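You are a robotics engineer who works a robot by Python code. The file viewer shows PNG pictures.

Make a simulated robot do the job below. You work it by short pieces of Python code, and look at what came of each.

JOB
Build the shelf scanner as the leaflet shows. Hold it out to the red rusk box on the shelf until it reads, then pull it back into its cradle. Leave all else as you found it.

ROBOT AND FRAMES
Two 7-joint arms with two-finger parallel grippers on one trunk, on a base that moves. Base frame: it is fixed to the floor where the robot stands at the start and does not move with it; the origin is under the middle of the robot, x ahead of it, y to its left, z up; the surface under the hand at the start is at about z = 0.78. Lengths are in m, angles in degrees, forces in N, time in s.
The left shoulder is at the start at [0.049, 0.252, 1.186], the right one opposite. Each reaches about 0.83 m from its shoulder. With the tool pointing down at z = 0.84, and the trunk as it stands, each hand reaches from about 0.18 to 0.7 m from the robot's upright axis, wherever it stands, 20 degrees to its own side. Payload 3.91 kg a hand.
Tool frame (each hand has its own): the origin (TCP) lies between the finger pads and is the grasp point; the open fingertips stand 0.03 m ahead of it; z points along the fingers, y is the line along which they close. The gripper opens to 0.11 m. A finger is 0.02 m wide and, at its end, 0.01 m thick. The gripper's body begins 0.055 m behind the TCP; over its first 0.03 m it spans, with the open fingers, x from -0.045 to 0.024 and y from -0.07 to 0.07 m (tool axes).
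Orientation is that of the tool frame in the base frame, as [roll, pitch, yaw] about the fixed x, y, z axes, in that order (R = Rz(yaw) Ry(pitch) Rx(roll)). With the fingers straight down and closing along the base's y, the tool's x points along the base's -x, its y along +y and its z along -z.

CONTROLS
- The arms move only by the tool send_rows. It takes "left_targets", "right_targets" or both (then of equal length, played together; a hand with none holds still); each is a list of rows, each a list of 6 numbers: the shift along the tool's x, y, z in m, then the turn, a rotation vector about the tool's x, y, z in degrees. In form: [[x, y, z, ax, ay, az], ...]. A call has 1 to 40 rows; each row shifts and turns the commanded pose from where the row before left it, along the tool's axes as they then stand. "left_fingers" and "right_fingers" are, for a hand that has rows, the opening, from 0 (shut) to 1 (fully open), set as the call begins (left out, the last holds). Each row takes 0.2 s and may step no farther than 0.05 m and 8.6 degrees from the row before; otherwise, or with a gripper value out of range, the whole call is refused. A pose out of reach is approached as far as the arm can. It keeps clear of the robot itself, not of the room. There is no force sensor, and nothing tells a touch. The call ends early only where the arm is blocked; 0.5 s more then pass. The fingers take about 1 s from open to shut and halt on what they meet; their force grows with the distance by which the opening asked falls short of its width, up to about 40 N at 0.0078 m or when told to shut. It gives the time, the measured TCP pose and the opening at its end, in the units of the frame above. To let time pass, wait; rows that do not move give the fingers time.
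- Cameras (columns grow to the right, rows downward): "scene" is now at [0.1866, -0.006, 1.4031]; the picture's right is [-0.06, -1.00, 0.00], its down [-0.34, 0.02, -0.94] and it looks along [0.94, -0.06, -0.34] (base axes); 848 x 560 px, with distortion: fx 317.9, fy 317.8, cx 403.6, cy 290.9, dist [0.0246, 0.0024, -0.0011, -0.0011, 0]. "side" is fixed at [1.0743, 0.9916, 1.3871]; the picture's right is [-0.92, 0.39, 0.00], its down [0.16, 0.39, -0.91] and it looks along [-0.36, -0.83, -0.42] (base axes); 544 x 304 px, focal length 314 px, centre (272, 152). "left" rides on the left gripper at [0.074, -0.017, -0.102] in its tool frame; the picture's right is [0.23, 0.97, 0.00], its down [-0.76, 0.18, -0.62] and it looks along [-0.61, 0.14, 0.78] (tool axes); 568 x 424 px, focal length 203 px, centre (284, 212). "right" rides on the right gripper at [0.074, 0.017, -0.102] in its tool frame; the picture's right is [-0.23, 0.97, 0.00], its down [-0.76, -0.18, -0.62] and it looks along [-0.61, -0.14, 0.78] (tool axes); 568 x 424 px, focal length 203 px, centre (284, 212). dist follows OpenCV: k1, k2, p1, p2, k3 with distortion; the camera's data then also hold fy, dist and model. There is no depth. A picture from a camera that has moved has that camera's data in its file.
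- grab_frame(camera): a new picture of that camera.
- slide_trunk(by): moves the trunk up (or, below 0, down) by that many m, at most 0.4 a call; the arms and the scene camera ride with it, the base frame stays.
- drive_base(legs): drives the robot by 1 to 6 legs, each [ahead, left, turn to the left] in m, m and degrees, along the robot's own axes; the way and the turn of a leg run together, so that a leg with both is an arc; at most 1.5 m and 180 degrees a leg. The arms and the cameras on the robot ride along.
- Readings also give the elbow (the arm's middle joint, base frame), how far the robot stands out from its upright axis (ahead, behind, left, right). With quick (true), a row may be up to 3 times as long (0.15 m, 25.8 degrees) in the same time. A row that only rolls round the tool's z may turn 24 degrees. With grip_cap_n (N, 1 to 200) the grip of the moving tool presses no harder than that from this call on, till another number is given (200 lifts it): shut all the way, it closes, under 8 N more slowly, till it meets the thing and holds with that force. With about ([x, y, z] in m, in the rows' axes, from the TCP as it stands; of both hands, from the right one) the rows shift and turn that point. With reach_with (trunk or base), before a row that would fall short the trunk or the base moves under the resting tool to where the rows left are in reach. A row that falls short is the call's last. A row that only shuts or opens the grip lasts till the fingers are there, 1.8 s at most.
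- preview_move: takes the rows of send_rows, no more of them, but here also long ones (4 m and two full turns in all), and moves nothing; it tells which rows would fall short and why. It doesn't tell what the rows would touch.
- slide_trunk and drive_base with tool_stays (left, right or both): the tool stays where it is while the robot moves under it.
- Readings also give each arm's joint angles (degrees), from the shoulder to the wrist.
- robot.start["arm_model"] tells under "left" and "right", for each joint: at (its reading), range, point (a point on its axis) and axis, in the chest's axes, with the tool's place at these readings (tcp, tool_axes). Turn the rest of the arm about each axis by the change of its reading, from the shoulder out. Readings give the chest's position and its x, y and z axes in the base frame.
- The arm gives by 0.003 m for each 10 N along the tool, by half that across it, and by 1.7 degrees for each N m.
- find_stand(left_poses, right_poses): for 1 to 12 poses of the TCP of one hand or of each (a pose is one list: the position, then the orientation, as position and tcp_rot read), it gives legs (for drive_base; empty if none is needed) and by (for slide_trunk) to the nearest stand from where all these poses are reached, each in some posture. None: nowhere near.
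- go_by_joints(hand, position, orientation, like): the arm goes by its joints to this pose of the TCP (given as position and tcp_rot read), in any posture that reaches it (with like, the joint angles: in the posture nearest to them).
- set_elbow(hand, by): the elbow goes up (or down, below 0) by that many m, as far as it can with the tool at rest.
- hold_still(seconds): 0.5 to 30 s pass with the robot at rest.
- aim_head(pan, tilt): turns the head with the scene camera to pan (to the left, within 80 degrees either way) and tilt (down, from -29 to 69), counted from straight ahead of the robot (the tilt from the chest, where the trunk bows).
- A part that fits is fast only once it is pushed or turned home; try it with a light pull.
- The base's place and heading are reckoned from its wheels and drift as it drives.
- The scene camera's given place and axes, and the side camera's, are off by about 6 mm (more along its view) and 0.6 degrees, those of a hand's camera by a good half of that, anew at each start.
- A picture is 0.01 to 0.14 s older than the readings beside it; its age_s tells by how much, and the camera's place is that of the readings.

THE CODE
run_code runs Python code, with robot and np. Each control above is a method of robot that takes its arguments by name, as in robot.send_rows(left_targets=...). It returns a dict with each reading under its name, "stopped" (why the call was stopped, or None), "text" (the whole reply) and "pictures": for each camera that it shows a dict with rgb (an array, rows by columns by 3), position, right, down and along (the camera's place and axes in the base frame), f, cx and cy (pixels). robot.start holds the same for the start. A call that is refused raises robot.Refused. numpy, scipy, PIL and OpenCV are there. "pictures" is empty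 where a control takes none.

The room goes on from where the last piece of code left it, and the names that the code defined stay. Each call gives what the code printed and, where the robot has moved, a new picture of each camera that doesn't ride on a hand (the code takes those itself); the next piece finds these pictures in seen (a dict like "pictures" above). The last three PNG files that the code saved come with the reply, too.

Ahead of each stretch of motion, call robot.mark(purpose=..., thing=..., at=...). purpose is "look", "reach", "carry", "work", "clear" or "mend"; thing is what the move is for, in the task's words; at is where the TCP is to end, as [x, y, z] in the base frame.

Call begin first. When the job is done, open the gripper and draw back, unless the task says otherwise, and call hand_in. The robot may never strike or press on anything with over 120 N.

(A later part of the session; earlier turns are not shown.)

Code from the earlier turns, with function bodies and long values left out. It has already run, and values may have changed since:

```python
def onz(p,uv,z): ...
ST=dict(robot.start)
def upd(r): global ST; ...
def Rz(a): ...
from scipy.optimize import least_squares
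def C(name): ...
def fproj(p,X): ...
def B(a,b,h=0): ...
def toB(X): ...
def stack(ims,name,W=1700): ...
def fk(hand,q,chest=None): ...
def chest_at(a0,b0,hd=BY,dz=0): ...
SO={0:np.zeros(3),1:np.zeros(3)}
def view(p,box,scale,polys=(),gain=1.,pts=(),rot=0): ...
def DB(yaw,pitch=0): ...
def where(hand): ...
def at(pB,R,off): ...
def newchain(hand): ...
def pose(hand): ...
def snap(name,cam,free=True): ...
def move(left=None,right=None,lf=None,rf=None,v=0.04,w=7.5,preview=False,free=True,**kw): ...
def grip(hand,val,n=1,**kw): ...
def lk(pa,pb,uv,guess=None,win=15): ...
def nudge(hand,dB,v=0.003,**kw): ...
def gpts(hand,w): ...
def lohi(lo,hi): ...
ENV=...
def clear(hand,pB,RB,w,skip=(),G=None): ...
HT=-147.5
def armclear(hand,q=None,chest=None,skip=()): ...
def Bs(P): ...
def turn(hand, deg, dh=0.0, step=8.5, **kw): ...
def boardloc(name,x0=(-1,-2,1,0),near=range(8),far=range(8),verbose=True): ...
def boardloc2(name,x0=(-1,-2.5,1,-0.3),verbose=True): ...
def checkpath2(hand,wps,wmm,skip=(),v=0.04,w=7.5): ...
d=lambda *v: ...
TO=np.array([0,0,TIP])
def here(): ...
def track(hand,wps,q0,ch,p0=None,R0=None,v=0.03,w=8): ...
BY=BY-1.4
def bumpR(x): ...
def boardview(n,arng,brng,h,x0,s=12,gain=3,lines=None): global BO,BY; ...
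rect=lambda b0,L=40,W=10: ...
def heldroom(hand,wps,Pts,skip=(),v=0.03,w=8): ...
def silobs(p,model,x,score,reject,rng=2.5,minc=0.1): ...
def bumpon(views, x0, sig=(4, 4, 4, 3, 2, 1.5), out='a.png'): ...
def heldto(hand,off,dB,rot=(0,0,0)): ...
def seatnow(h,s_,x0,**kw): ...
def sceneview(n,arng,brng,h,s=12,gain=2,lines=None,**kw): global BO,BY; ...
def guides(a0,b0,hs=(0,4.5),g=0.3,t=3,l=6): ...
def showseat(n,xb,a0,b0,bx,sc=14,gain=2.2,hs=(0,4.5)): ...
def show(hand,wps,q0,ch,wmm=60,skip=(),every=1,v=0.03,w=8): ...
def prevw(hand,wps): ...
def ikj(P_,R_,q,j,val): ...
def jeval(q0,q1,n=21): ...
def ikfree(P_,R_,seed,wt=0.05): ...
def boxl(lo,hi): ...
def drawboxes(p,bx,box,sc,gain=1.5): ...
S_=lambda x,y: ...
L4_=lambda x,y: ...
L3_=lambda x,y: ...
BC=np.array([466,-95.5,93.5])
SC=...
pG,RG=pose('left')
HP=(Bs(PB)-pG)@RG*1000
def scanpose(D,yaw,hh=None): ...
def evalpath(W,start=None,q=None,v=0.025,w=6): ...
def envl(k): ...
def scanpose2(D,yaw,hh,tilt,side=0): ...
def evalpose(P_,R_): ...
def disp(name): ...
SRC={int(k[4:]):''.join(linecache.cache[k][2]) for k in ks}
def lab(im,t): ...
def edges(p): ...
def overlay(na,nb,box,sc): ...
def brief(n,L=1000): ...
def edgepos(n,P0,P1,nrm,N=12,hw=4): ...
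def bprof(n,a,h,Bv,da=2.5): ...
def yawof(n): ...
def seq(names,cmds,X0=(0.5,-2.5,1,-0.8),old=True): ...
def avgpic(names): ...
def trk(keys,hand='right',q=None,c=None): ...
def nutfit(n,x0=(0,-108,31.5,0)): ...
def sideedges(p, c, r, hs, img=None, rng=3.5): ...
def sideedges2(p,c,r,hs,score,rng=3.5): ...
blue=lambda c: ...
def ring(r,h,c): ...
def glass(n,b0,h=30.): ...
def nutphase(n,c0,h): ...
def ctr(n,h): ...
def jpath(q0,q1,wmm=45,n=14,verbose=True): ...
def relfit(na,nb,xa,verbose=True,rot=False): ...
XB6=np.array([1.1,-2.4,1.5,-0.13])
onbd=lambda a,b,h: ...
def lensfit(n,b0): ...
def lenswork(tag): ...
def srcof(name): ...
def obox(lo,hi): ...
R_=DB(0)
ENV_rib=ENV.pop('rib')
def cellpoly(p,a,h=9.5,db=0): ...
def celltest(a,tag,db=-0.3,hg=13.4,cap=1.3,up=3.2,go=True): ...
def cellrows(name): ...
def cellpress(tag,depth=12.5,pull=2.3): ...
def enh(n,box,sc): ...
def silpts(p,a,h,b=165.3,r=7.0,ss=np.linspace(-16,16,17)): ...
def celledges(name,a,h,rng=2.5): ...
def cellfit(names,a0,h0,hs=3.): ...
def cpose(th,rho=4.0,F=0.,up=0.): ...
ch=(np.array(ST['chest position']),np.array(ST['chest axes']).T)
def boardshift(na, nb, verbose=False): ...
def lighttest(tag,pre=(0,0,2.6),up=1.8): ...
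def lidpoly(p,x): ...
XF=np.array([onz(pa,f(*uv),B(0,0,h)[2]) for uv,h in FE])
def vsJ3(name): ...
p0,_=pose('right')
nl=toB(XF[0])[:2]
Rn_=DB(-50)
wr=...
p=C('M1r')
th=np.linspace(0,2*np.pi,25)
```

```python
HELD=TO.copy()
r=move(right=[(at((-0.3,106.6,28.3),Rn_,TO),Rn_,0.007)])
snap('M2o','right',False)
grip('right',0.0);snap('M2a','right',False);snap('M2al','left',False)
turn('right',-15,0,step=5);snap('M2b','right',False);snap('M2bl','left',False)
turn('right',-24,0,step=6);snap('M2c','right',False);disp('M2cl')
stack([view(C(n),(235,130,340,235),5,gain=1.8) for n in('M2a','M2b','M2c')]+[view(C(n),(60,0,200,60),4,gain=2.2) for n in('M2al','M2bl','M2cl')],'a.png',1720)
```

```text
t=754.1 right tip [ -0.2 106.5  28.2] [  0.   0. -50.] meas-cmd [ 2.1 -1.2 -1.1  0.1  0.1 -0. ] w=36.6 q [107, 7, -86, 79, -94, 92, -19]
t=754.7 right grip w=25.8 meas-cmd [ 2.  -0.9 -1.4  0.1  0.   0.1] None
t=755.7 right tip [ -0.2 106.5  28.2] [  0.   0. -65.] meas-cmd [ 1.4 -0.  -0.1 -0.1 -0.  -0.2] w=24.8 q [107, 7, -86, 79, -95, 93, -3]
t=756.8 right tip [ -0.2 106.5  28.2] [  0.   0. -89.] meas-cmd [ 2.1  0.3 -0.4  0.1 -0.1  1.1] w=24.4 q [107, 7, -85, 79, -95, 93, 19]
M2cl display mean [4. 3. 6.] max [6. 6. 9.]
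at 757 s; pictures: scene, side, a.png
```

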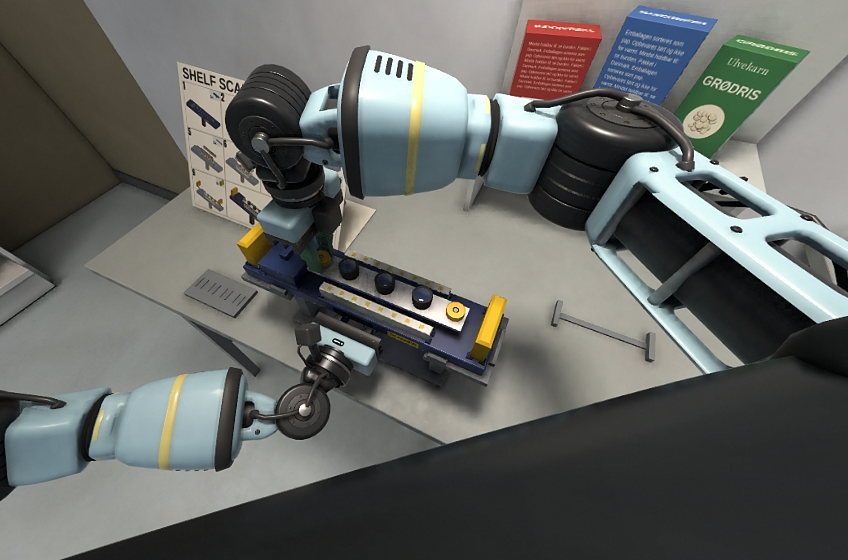

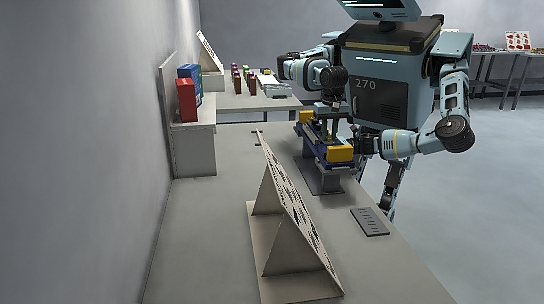

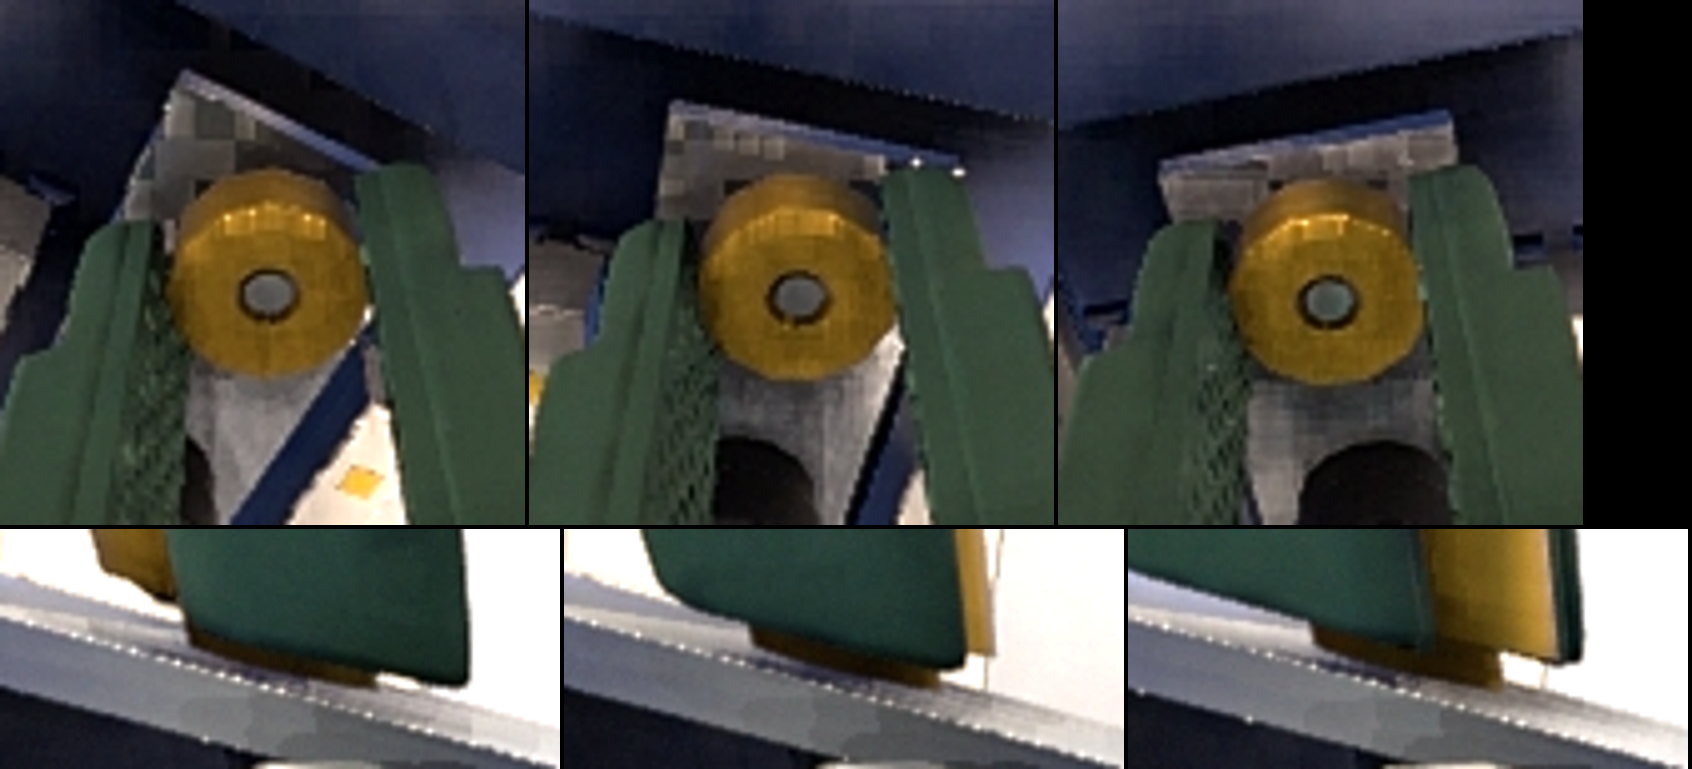

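```python
Rq=DB(-89)
robot.mark(purpose='mend',thing='plate (press it down)',at=at((0,27,22.5),Rq,TO).tolist())
grip('right',0.33)
r=move(right=[(at((0,106.5,52),Rq,TO),Rq,0.02)])
wr=[(at((0,85,58),Rq,TO),Rq,0.02),(at((-0.5,35,58),Rq,TO),Rq,0.02),(at((-0.8,27.2,50),Rq,TO),Rq,0.01)]
r=move(right=wr,rf=0.06)
snap('M3r','right');snap('M3l','left',False);print(boardloc2('M3r',XB6))
checkpath2('right',[(at((-0.8,27.2,24),Rq,TO),Rq,0.005)],7,skip=('plate',))
stack([view(C('M3r'),(180,60,400,250),4,gain=1.6),view(C('M3l'),(180,0,450,130),3,gain=1.6)],'a.png')
```

```text
t=757.3 right grip w=36.2 meas-cmd [ 0.2 -0.5 -0.4  0.2 -0.   0.1] None
t=758.0 right tip [  0.1 106.4  51.9] [  0.   0. -89.] meas-cmd [ 0.8 -1.4 -1.2  0.1 -0.  -0.1] w=36.2 q [109, 7, -84, 80, -94, 95, 21]
t=759.8 right tip [-0.7 27.1 50. ] [  0.   0. -89.] meas-cmd [ 1.  -1.4  0.2  0.1 -0.1 -0.1] w=6.6 q [107, 20, -83, 100, -93, 96, 29]
M3r board [ 0.92 -3.63  1.33 -0.05] [4, 5, 6, 7] [1, 2, 3, 4, 5, 6, 7] med 0.08
[ 0.9227 -3.6269  1.3281 -0.046 ]
least room 4.2 m0 tip row 4 of 6 [4, 4, 4, 4, 4, 4]
at 760 s; pictures: scene, side, a.png
```

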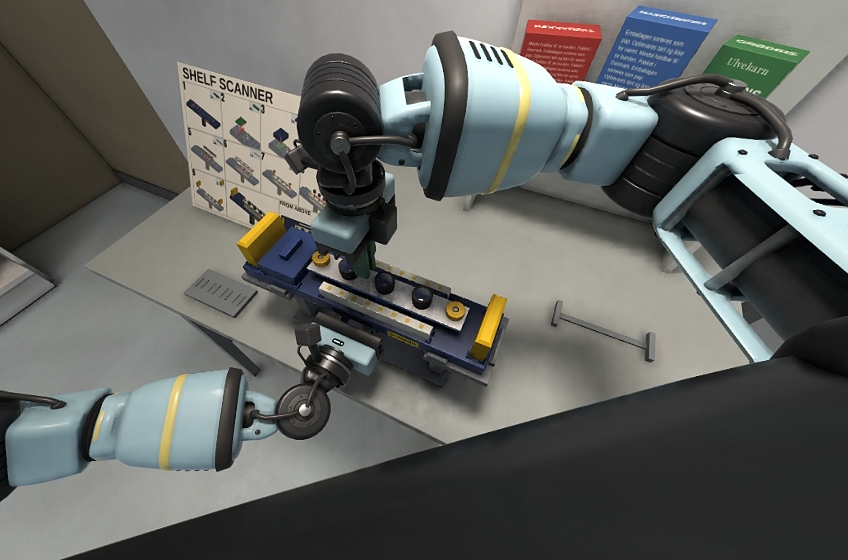

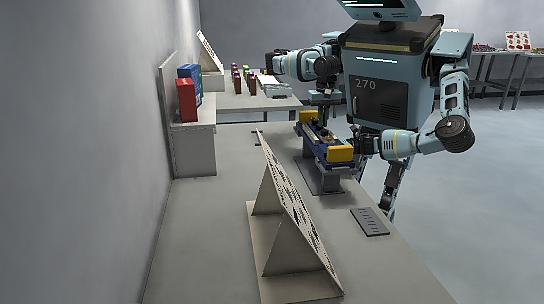

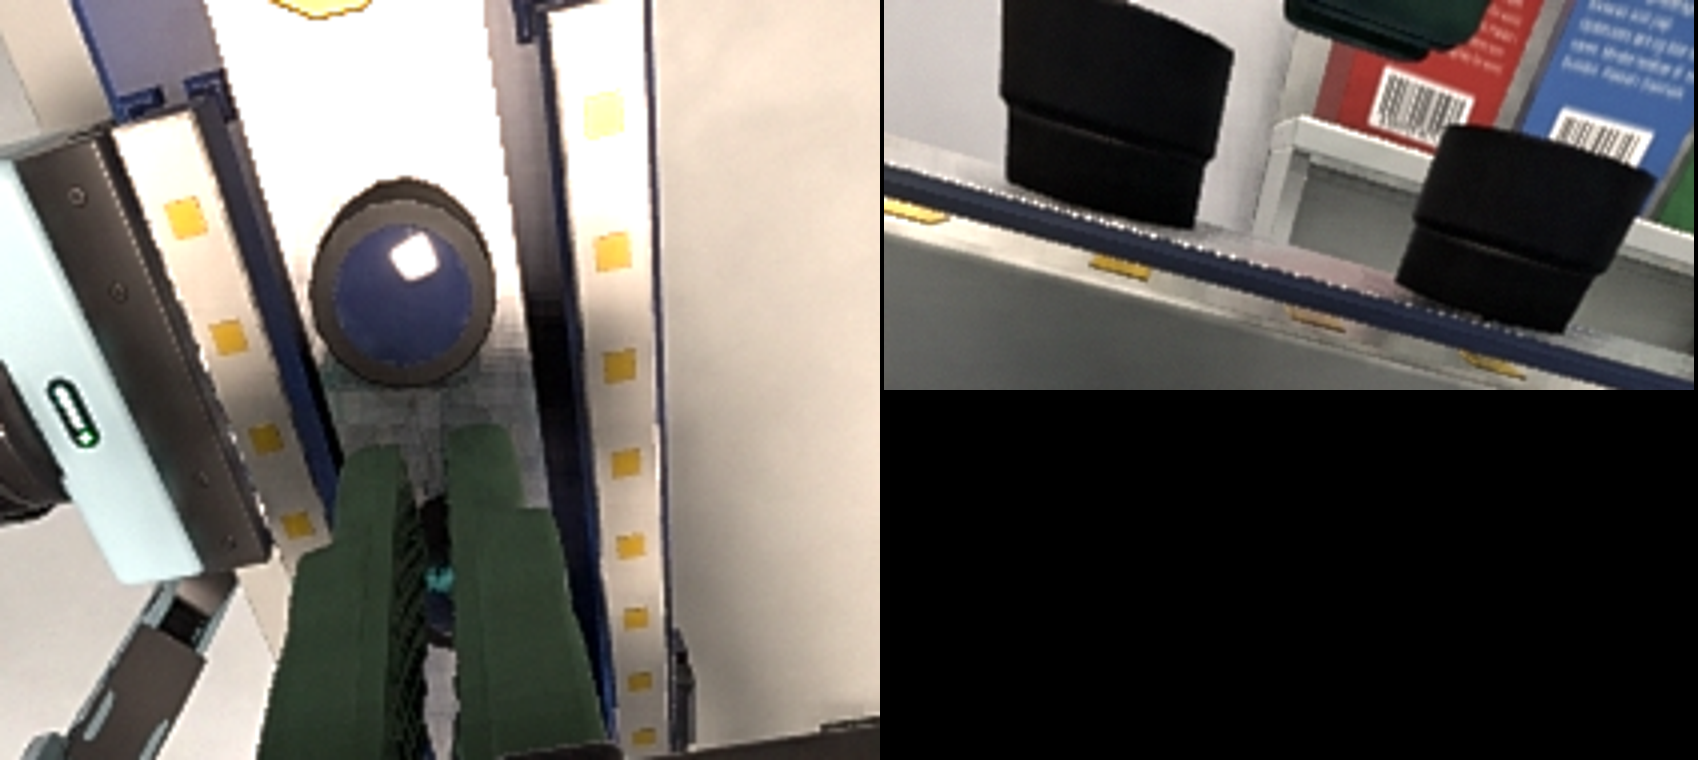

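```python
r=move(right=[(at((-0.5,27.6,27),Rq,TO),Rq,0.009),(at((-0.5,27.6,14),Rq,TO),Rq,0.004)],free=False)
disp('M4l')
wr=[(at((-0.5,27.6,30),Rq,TO),Rq,0.009),(at((-0.5,27.6,62),Rq,TO),Rq,0.016),(at((0,-40,95),DB(-60),TO),DB(-60)),(at((0,-170,115),DB(-5),TO),DB(-5))]
q0=np.array(ST['right_joint angles']);o=track('right',[pose('right')]+wr,q0,ch);print(np.round(o[-1][0]),max(x[1] for x in o),min(armclear('right',x[0],ch)[0] for x in o))
checkpath2('right',wr,7,skip=('plate',))
robot.mark(purpose='clear',thing='plate',at=wr[-1][0].tolist())
r=move(right=wr,w=8.2,free=False)
snap('M5','scene');snap('M5l','left',False);print(boardloc('M5',(1.5,-2,0,0)))
print(srcof('scanpose2')[1]);print(srcof('heldroom')[1]);print(srcof('evalpose')[1]);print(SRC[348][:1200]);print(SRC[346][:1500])
```

```text
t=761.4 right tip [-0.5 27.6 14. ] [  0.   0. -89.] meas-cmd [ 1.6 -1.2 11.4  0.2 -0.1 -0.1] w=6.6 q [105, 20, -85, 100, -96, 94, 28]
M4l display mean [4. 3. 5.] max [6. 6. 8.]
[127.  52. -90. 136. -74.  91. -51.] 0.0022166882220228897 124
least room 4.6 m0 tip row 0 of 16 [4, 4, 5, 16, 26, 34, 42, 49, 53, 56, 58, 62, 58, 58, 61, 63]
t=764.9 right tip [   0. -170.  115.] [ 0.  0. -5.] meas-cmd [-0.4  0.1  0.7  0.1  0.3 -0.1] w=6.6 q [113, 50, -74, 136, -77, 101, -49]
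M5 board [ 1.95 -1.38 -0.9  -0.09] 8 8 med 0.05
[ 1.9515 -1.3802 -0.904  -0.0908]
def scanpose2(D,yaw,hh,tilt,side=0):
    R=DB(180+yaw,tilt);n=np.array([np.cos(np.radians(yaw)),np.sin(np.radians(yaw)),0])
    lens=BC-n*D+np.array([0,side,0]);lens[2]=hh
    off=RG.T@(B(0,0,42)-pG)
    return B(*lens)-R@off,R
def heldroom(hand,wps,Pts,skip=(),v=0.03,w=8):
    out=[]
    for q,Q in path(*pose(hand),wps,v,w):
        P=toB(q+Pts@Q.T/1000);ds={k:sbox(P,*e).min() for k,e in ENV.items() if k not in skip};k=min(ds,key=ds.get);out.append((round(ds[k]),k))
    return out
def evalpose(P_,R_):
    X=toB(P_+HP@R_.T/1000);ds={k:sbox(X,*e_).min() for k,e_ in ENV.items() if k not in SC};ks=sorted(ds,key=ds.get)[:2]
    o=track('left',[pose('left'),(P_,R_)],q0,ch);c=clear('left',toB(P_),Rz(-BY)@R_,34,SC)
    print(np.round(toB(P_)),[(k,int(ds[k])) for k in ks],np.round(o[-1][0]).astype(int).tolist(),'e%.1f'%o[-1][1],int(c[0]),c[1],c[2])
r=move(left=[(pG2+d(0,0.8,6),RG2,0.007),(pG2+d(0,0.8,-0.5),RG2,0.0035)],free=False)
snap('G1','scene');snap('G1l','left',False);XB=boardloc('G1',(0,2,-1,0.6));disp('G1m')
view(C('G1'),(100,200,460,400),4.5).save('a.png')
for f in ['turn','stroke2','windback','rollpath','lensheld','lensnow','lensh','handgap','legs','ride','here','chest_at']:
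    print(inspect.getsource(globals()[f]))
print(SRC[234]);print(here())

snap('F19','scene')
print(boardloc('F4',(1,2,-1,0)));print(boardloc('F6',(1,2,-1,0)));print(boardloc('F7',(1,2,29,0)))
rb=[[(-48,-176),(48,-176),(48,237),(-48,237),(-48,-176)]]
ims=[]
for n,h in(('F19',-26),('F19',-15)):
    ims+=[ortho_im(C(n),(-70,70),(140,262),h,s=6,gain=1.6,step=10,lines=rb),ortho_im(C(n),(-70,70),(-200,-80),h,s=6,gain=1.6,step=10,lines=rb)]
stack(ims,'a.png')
at 765 s; pictures: scene, side
```

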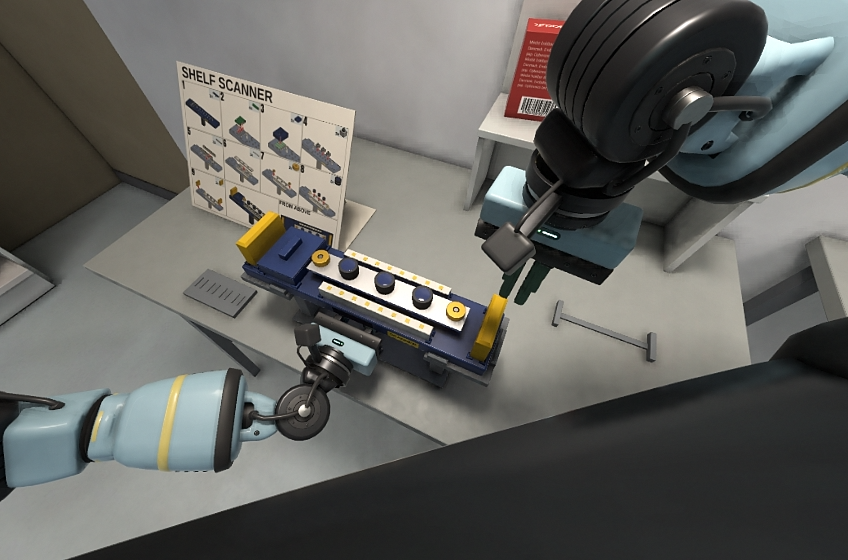

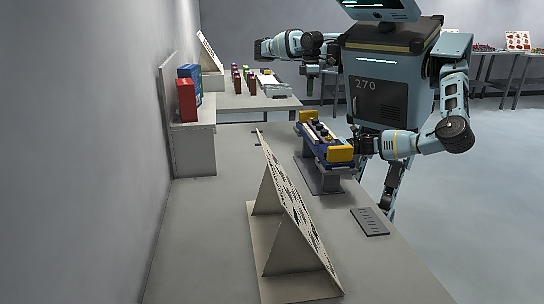

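```python
a0,b0,h0=here();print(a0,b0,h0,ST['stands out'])
qr=np.array(ST['right_joint angles']);ql=np.array(ST['left_joint angles']);pl,Rl=pose('left');pl=pl+d(0,0,27)
q=ql.copy()
for s in np.linspace(0,1,8):
    c3=chest_at(a0,b0,BY+h0-42*s);o=track('left',[(pl,Rl),(pl+d(0,0,0.1),Rl)],q,c3);q=o[-1][0]
    P_,Q_,e_=fk('right',qr,c3)
    print(round(42*s),'L',np.round(q).astype(int).tolist(),'e%.1f'%o[-1][1],armclear('left',q,c3,SC)[:2],'| R',np.round(toB(P_)),np.round(toB(e_)),armclear('right',qr,c3)[:2],clear('right',toB(P_),Rz(-BY)@Q_,7,(),gpts('right',7))[:2])
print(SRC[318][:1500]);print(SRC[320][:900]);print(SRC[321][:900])
```

```text
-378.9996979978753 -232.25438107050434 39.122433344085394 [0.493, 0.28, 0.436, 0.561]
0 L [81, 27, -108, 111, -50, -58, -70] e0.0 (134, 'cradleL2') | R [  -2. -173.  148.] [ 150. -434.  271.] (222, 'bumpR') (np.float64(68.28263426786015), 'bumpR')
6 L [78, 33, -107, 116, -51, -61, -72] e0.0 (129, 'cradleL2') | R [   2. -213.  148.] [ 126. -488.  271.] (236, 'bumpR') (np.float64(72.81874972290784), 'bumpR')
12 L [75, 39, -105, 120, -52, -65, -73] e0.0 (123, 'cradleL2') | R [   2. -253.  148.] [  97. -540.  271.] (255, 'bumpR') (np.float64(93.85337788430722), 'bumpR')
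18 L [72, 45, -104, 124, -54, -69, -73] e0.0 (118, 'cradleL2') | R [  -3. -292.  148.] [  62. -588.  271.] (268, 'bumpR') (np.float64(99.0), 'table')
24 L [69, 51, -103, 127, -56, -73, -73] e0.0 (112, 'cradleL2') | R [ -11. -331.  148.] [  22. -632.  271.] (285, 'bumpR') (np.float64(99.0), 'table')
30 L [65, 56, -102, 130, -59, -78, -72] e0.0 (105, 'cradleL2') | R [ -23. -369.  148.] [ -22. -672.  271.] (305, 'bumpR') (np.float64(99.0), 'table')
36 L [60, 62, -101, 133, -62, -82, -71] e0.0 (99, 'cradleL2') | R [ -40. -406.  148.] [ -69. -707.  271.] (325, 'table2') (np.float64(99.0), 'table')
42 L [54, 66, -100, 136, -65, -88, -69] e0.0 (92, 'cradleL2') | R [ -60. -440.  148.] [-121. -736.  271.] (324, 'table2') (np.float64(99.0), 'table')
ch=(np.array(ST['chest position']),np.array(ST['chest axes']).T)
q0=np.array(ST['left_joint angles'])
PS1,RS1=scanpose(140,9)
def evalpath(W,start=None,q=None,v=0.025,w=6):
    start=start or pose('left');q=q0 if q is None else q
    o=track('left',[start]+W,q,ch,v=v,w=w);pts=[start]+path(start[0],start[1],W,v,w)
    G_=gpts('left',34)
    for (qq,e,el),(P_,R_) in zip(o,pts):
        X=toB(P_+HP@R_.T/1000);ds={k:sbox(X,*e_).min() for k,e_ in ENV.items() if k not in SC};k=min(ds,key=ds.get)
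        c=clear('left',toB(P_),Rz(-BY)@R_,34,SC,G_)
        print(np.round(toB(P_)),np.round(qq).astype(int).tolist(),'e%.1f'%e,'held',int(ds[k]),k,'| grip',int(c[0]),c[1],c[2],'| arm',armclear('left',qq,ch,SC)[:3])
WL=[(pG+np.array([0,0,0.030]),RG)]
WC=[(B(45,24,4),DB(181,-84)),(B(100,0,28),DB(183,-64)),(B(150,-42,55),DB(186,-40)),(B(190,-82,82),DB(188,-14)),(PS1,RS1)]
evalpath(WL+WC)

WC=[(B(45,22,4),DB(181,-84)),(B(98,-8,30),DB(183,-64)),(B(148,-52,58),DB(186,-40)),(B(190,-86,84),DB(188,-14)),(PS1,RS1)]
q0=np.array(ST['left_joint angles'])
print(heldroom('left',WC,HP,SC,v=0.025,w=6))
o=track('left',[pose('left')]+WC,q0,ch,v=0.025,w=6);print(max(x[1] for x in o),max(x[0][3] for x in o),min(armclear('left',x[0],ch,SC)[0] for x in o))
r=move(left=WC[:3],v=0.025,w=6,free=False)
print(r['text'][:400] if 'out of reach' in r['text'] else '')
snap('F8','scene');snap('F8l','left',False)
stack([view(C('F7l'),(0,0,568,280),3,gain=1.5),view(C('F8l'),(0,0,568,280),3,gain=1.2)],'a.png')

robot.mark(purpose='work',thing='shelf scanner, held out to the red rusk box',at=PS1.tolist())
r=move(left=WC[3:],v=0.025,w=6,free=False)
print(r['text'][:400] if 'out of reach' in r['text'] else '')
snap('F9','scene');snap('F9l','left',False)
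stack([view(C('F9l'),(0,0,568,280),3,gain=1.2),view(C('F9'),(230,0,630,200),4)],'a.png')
at 765 s; pictures: none, as the robot has not moved
```

```python
p0,R0_=pose('left')
robot.mark(purpose='carry',thing='shelf scanner',at=scanpose2(200,11,137,0)[0].tolist())
r=move(left=[(p0+np.array([0,0,0.008]),R0_,0.008),(p0+np.array([0,0,0.030]),R0_,0.012)],free=False)
snap('N0','scene');snap('N0l','left',False);print(boardloc('N0',(2,-1.4,29,0)))
r=upd(robot.drive_base(legs=[[0,0,-42]],tool_stays='left'));print(r['stopped'],r['text'][:900]);print(here())
r=upd(robot.aim_head(pan=18,tilt=56))
STAND=7;SO[STAND]=np.zeros(3);newchain('left');newchain('right')
snap('N1','scene');snap('N1l','left',False);print(where('left'),toB(pose('left')[0]),where('right'))
print(boardloc('N1',(1,1,29,0)))
stack([view(C(n),(0,0,568,280),1.49,gain=1.5) for n in('M5l','N0l','N1l')],'a.png')
```

```text
t=766.0 left tip [ 25.3  28.5 -11.2] [ 84.9  89.9 -95.2] meas-cmd [-0.6  1.3 -0.1 -0.2  0.1  0.2] w=33.8 q [82, 27, -109, 113, -49, -59, -71]
N0 board [ 2.13 -0.12 28.67  0.01] 8 8 med 0.05
[ 2.1268 -0.1247 28.6661  0.0072]
None clock: 772.5
left_position: [0.4856, 0.0396, 0.9173]
left_tcp_rot: [154.8, -89.6, 10.5]
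left_grip_width: 0.0338
left_joint angles: [67.8, 65.3, -114.5, 137.1, -63.2, -92.6, -67.4]
left_elbow: [0.3717, 0.3531, 1.0636]
right_position: [0.3215, -0.3999, 1.0744]
right_tcp_rot: [-179.9, -0.4, 118.3]
right_grip_width: 0.0066
right_joint angles: [112.7, 50.5, -73.9, 135.8, -76.9, 101.0, -48.7]
right_elbow: [0.1895, -0.6728, 1.2004]
trunk travel left (down, up): [-0.443, 0.071]
robot x, y, heading: [0.065, -0.1166, -17.0]
stands out: [0.391, 0.28, 0.612, 0.561]
chest position: [0.092, -0.1288, 1.1918]
chest axes: [[0.8892, -0.2712, -0.3685], [0.2916, 0.9566, -0.0004], [0.3526, -0.1071, 0.9296]]
head pan, tilt: [-14.0, 56.0]
[-373.7307 -225.5845   -2.1776]
(array([ 21.9,  33.6, -11.8]), array([  23.9,   89.6, -156. ])) [ -7.0926  33.5327 -11.619 ] (array([ -53.5, -434.3,  116.5]), array([ -0.1,   0.4, -46.8]))
N1 board [ 0.41  4.2  28.4  -0.11] 8 8 med 0.08
[ 0.4055  4.1966 28.3959 -0.1126]
at 774 s; pictures: scene, side, a.png
```

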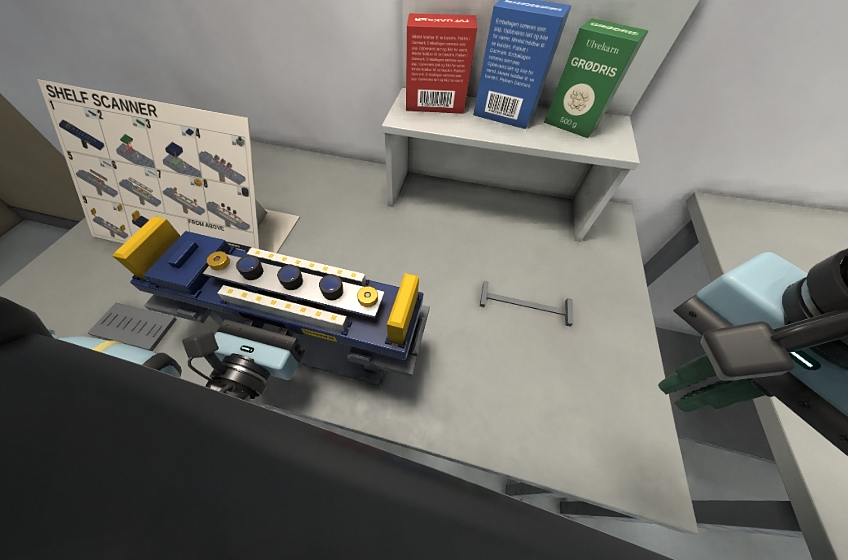

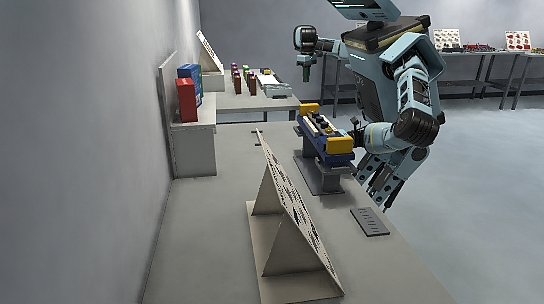

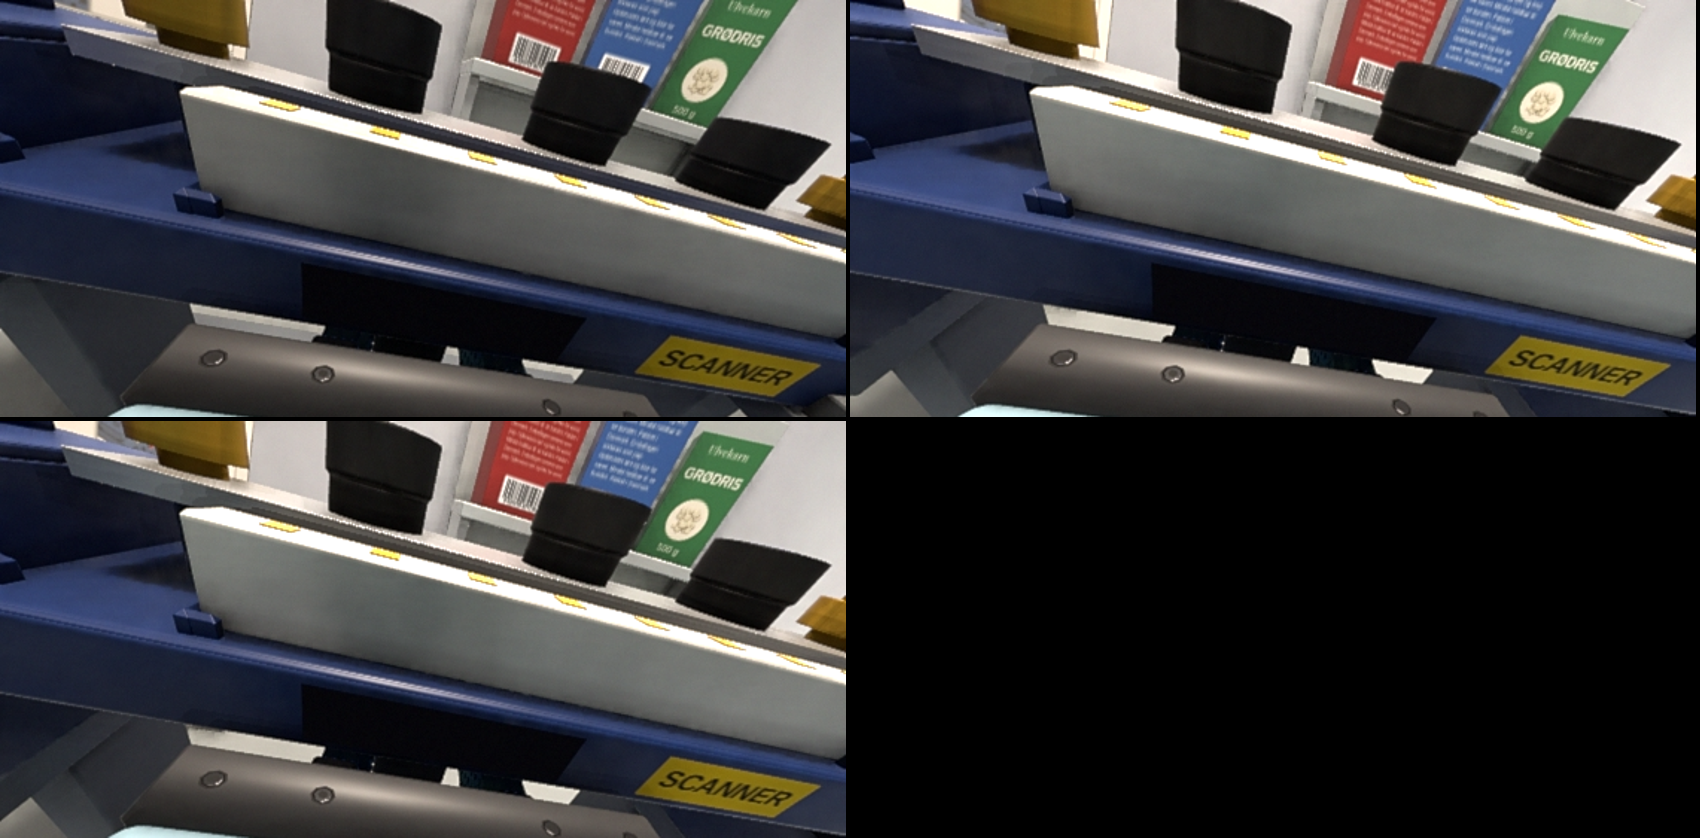

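```python
pa,pb=C('F7'),C('N1')
PF=[(uv,h) for uv,h in [((485,283),-135),((481,306),-135),((570,299),-135),((567,324),-135),((383,124),67),((638,163),67),((637,116),67),((388,204),HT),((578,239),HT),((696,531),HT),((298,218),HT+3),((38,80),115),((247,119),115),((89,334),-143),((158,345),-143),((116,304),-143),((414,375),-26),((431,308),-26),((417,90),104),((455,107),83),((487,111),83),((579,100),115),((409,13),207),((477,16),207)]]
UB=np.array([u for u,h in PF],float);XB_=np.array([onz(pb,u,B(0,0,h)[2]) for u,h in PF])
ua,st=lk(pb,pa,UB,fproj(pa,XB_),win=17)
def mk(x): # room point in the stand-5 frame from its place in the present frame
    Y=toB(XB_);return Bs((Y-np.r_[x[:3]])@Rz(x[3]))
s=least_squares(lambda x:np.r_[((np.array(fproj(pa,mk(x)))-ua)[st]/0.3).ravel(),x[2]/0.7],np.zeros(4),loss='soft_l1');RS=s.x
print('room shift (now = Rz*old + t)',np.round(RS,2),'res',np.round(np.linalg.norm((s.fun[:-1]*.3).reshape(-1,2),axis=1),1))
print('F7',boardloc('F7',(1,2,29,0)),'G1',boardloc('G1',(0,2,-1,0.6)))
now=lambda P:np.array(P,float)@Rz(RS[3]).T+RS[:3]
print('BC',BC,now(BC),'cradle centre',now([-0.3,32.2,0]))
f_=lambda p,uv:np.round(toB(onz(p,uv,B(0,0,207)[2])))
print(f_(pb,[(409,13),(477,16),(408,26),(476,29)]))
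view(pb,(370,0,660,180),5.5).save('a.png')
```

```text
room shift (now = Rz*old + t) [-0.9   1.57 -0.06  0.21] res [ 0.2  0.1  0.   0.1  0.1  0.1  0.   0.2  0.1  0.3  0.   0.1  0.1  0.7 19.3  0.   0.2  0.9  0.4  0.2  0.1  0.2  0.2  0.3]
F7 board [ 1.27  0.49 28.46  0.13] 8 8 med 0.04
G1 board [ 0.    2.86 -1.04  0.43] 8 8 med 0.04
F7 [ 1.2682  0.4868 28.4648  0.1334] G1 [ 0.0029  2.8608 -1.0387  0.4341]
BC [466.  -95.5  93.5] [465.4573 -92.1963  93.4357] cradle centre [-1.3153 33.7656 -0.0643]
[[ 508.  -23.  207.]
 [ 529. -143.  207.]
 [ 450.  -37.  207.]
 [ 470. -150.  207.]]
at 774 s; pictures: a.png
```

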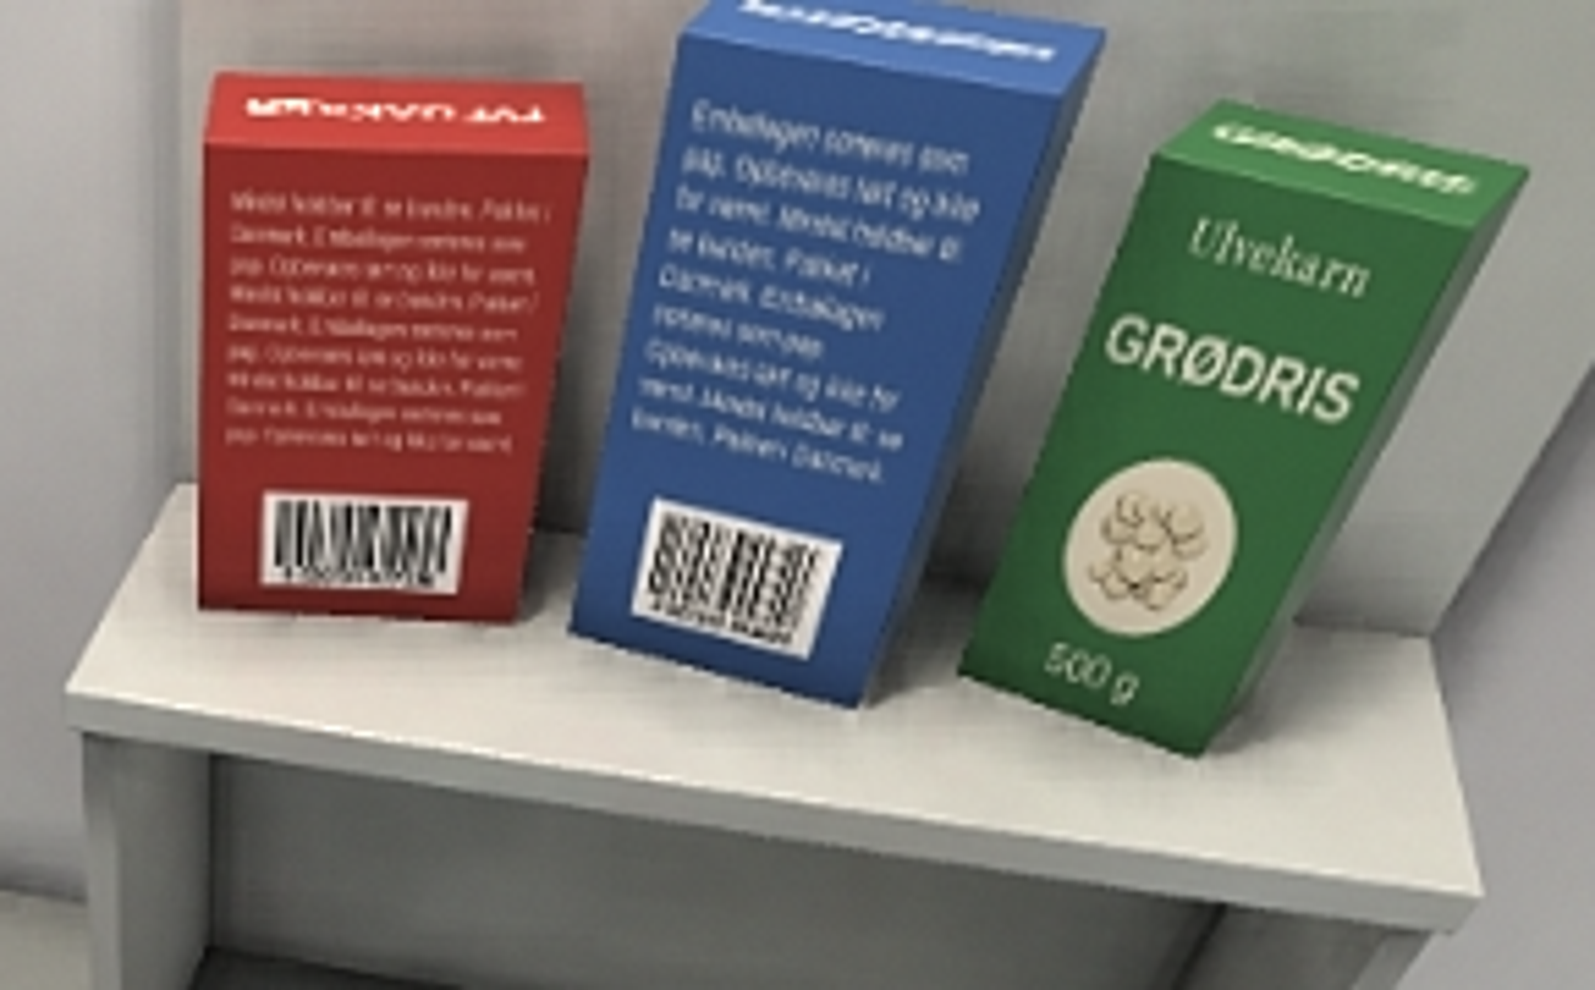

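```python
pN,RN=pose('left')
pHOV=pN+d(-1.7,0.2,0);RHOV=Rz(0.75)@RN
pG_old,RG_old=pG.copy(),RG.copy();HP_old=HP.copy()
pG=B(-6,30.2,-41.8);RG=Rz(0.11)@RN
HP=((pG_old+HP_old@RG_old.T/1000)-pG)@RG*1000
BC_old=BC.copy();BC=now(BC_old)
for k in SC:
    c,hf,R=ENV[k];ENV[k]=(np.array(c,float)-[1.6,-4.2,0],hf,R)
for k in ENV:
    c,hf,R=ENV[k];ENV[k]=(now(c),hf,Rz(RS[3])@R)
ch=(np.array(ST['chest position']),np.array(ST['chest axes']).T);q0=np.array(ST['left_joint angles'])
PA=scanpose2(160,11,114,0,0)
WC=[(B(42,23,5),DB(181,-84)),(B(96,-6,31),DB(183,-64)),(B(146,-50,62),DB(186,-40)),(B(186,-84,94),DB(188,-14)),PA]
evalpath(WC)
print(SC,srcof('disp')[1])
```

```text
[ -7.  34. -12.] [66, 66, -112, 137, -64, -92, -68] e0.0 held 16 cradleR | grip 60 cradleL2 body | arm (89, 'cradleL2', 7)
[ 9. 30. -6.] [67, 66, -109, 138, -58, -89, -70] e0.0 held 20 cradleR | grip 57 pillarR body | arm (82, 'cradleL2', 8)
[26. 27. -1.] [68, 65, -106, 138, -53, -87, -71] e0.0 held 25 cradleR | grip 50 pillarR body | arm (76, 'cradleL2', 8)
[41. 22.  5.] [70, 65, -103, 138, -46, -85, -74] e0.0 held 30 cradleR | grip 46 pillarR body | arm (72, 'cradleL2', 8)
[55. 16. 12.] [72, 64, -99, 140, -37, -84, -77] e0.0 held 38 cradleR | grip 42 pillarR body | arm (74, 'cradleL2', 7)
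[69.  9. 18.] [75, 63, -96, 140, -26, -84, -81] e0.0 held 48 cradleR | grip 42 pillarR body | arm (80, 'cradleL2', 7)
[83.  1. 24.] [78, 61, -93, 140, -15, -84, -84] e0.0 held 59 cradleR | grip 46 cradleR body | arm (88, 'cradleL2', 6)
[95. -6. 31.] [82, 59, -90, 139, -4, -84, -87] e0.0 held 51 leaflet | grip 51 cradleR body | arm (98, 'cradleL2', 6)
[106. -15.  37.] [85, 57, -87, 137, 6, -86, -89] e0.0 held 44 leaflet | grip 56 cradleR motor | arm (108, 'cradleL2', 5)
[116. -24.  43.] [87, 54, -85, 135, 15, -87, -91] e0.0 held 38 leaflet | grip 59 cradleR motor | arm (119, 'cradleL2', 5)
[126. -32.  50.] [90, 52, -83, 132, 24, -88, -93] e0.0 held 34 leaflet | grip 66 cradleR motor | arm (129, 'cradleL2', 2)
[136. -41.  56.] [93, 49, -82, 128, 32, -89, -95] e0.0 held 32 leaflet | grip 76 cradleR motor | arm (134, 'lipL', 21)
[146. -50.  62.] [95, 46, -80, 124, 40, -90, -97] e0.0 held 35 leaflet | grip 89 cradleR motor | arm (139, 'lipL', 21)
[154. -57.  68.] [98, 44, -79, 119, 47, -90, -99] e0.0 held 40 leaflet | grip 99 table tip | arm (148, 'lipL', 21)
[162. -64.  75.] [100, 42, -79, 115, 55, -91, -101] e0.0 held 46 leaflet | grip 99 table tip | arm (157, 'lipL', 21)
[170. -70.  81.] [102, 39, -79, 109, 61, -92, -104] e0.0 held 53 leaflet | grip 99 table tip | arm (166, 'cradleL2', 21)
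[178. -77.  88.] [105, 37, -79, 103, 68, -93, -106] e0.0 held 60 leaflet | grip 99 table tip | arm (175, 'cradleL2', 21)
[187. -84.  94.] [107, 34, -79, 96, 73, -94, -109] e0.0 held 67 leaflet | grip 99 table tip | arm (185, 'cradleL2', 21)
[197. -92. 102.] [109, 30, -80, 89, 79, -95, -112] e0.0 held 68 shelf | grip 99 table tip | arm (195, 'cradleL2', 21)
[ 209. -101.  111.] [111, 27, -81, 81, 84, -96, -115] e0.0 held 56 shelf | grip 99 table tip | arm (207, 'cradleL2', 21)
[ 220. -109.  119.] [113, 23, -83, 71, 89, -98, -118] e0.0 held 45 shelf | grip 99 table tip | arm (220, 'red', 11)
['board', 'guides', 'cells', 'rib', 'm0', 'm60', 'm-60', 'plate', 'barN', 'barF', 'lensM', 'lensL', 'lensR', 'nutL', 'nutR', 'postL', 'postR', 'bumpL', 'bumpR', 'handle'] def disp(name):
    snap(name,'left',False);im=C(name)['rgb'][195:228,215:370].astype(float)
    m=np.zeros(im.shape[:2],bool)
    for x in range(im.shape[1]):
        y0=int(187+(x+215-203)*0.19-195)+4;m[max(y0,0):y0+20,x]=True
    v=im[m];print(name,'display mean',np.round(v.mean(0)),'max',v.max(0));return v.max()
at 774 s; pictures: none, as the robot has not moved
```

```python
robot.mark(purpose='work',thing='shelf scanner, held out to the red rusk box',at=PA[0].tolist())
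r=move(left=WC,v=0.025,w=6,free=False)
print(r['text'][:500] if 'out of reach' in r['text'] or r['stopped'] else '')
v0=disp('P0l')
r=upd(robot.hold_still(seconds=3));v=disp('P1l');snap('P1','scene');snap('P1s','side')
stack([view(C('P1l'),(0,0,568,280),3,gain=1.2),view(C('P1s'),(150,40,330,180),4.5),view(C('P1'),(330,0,630,220),2.9)],'a.png',1720)
```

```text
t=778.8 left tip [ 220.4 -108.8   90.3] [   0.    0. -169.] meas-cmd [ 0.9  0.6 -0.7 -0.1 -0.1  0.1] w=33.8 q [110, 22, -76, 72, 84, -102, -118]

P0l display mean [3. 3. 5.] max [7. 7. 9.]
P1l display mean [4. 4. 6.] max [7. 6. 8.]
at 782 s; pictures: scene, side, a.png
```

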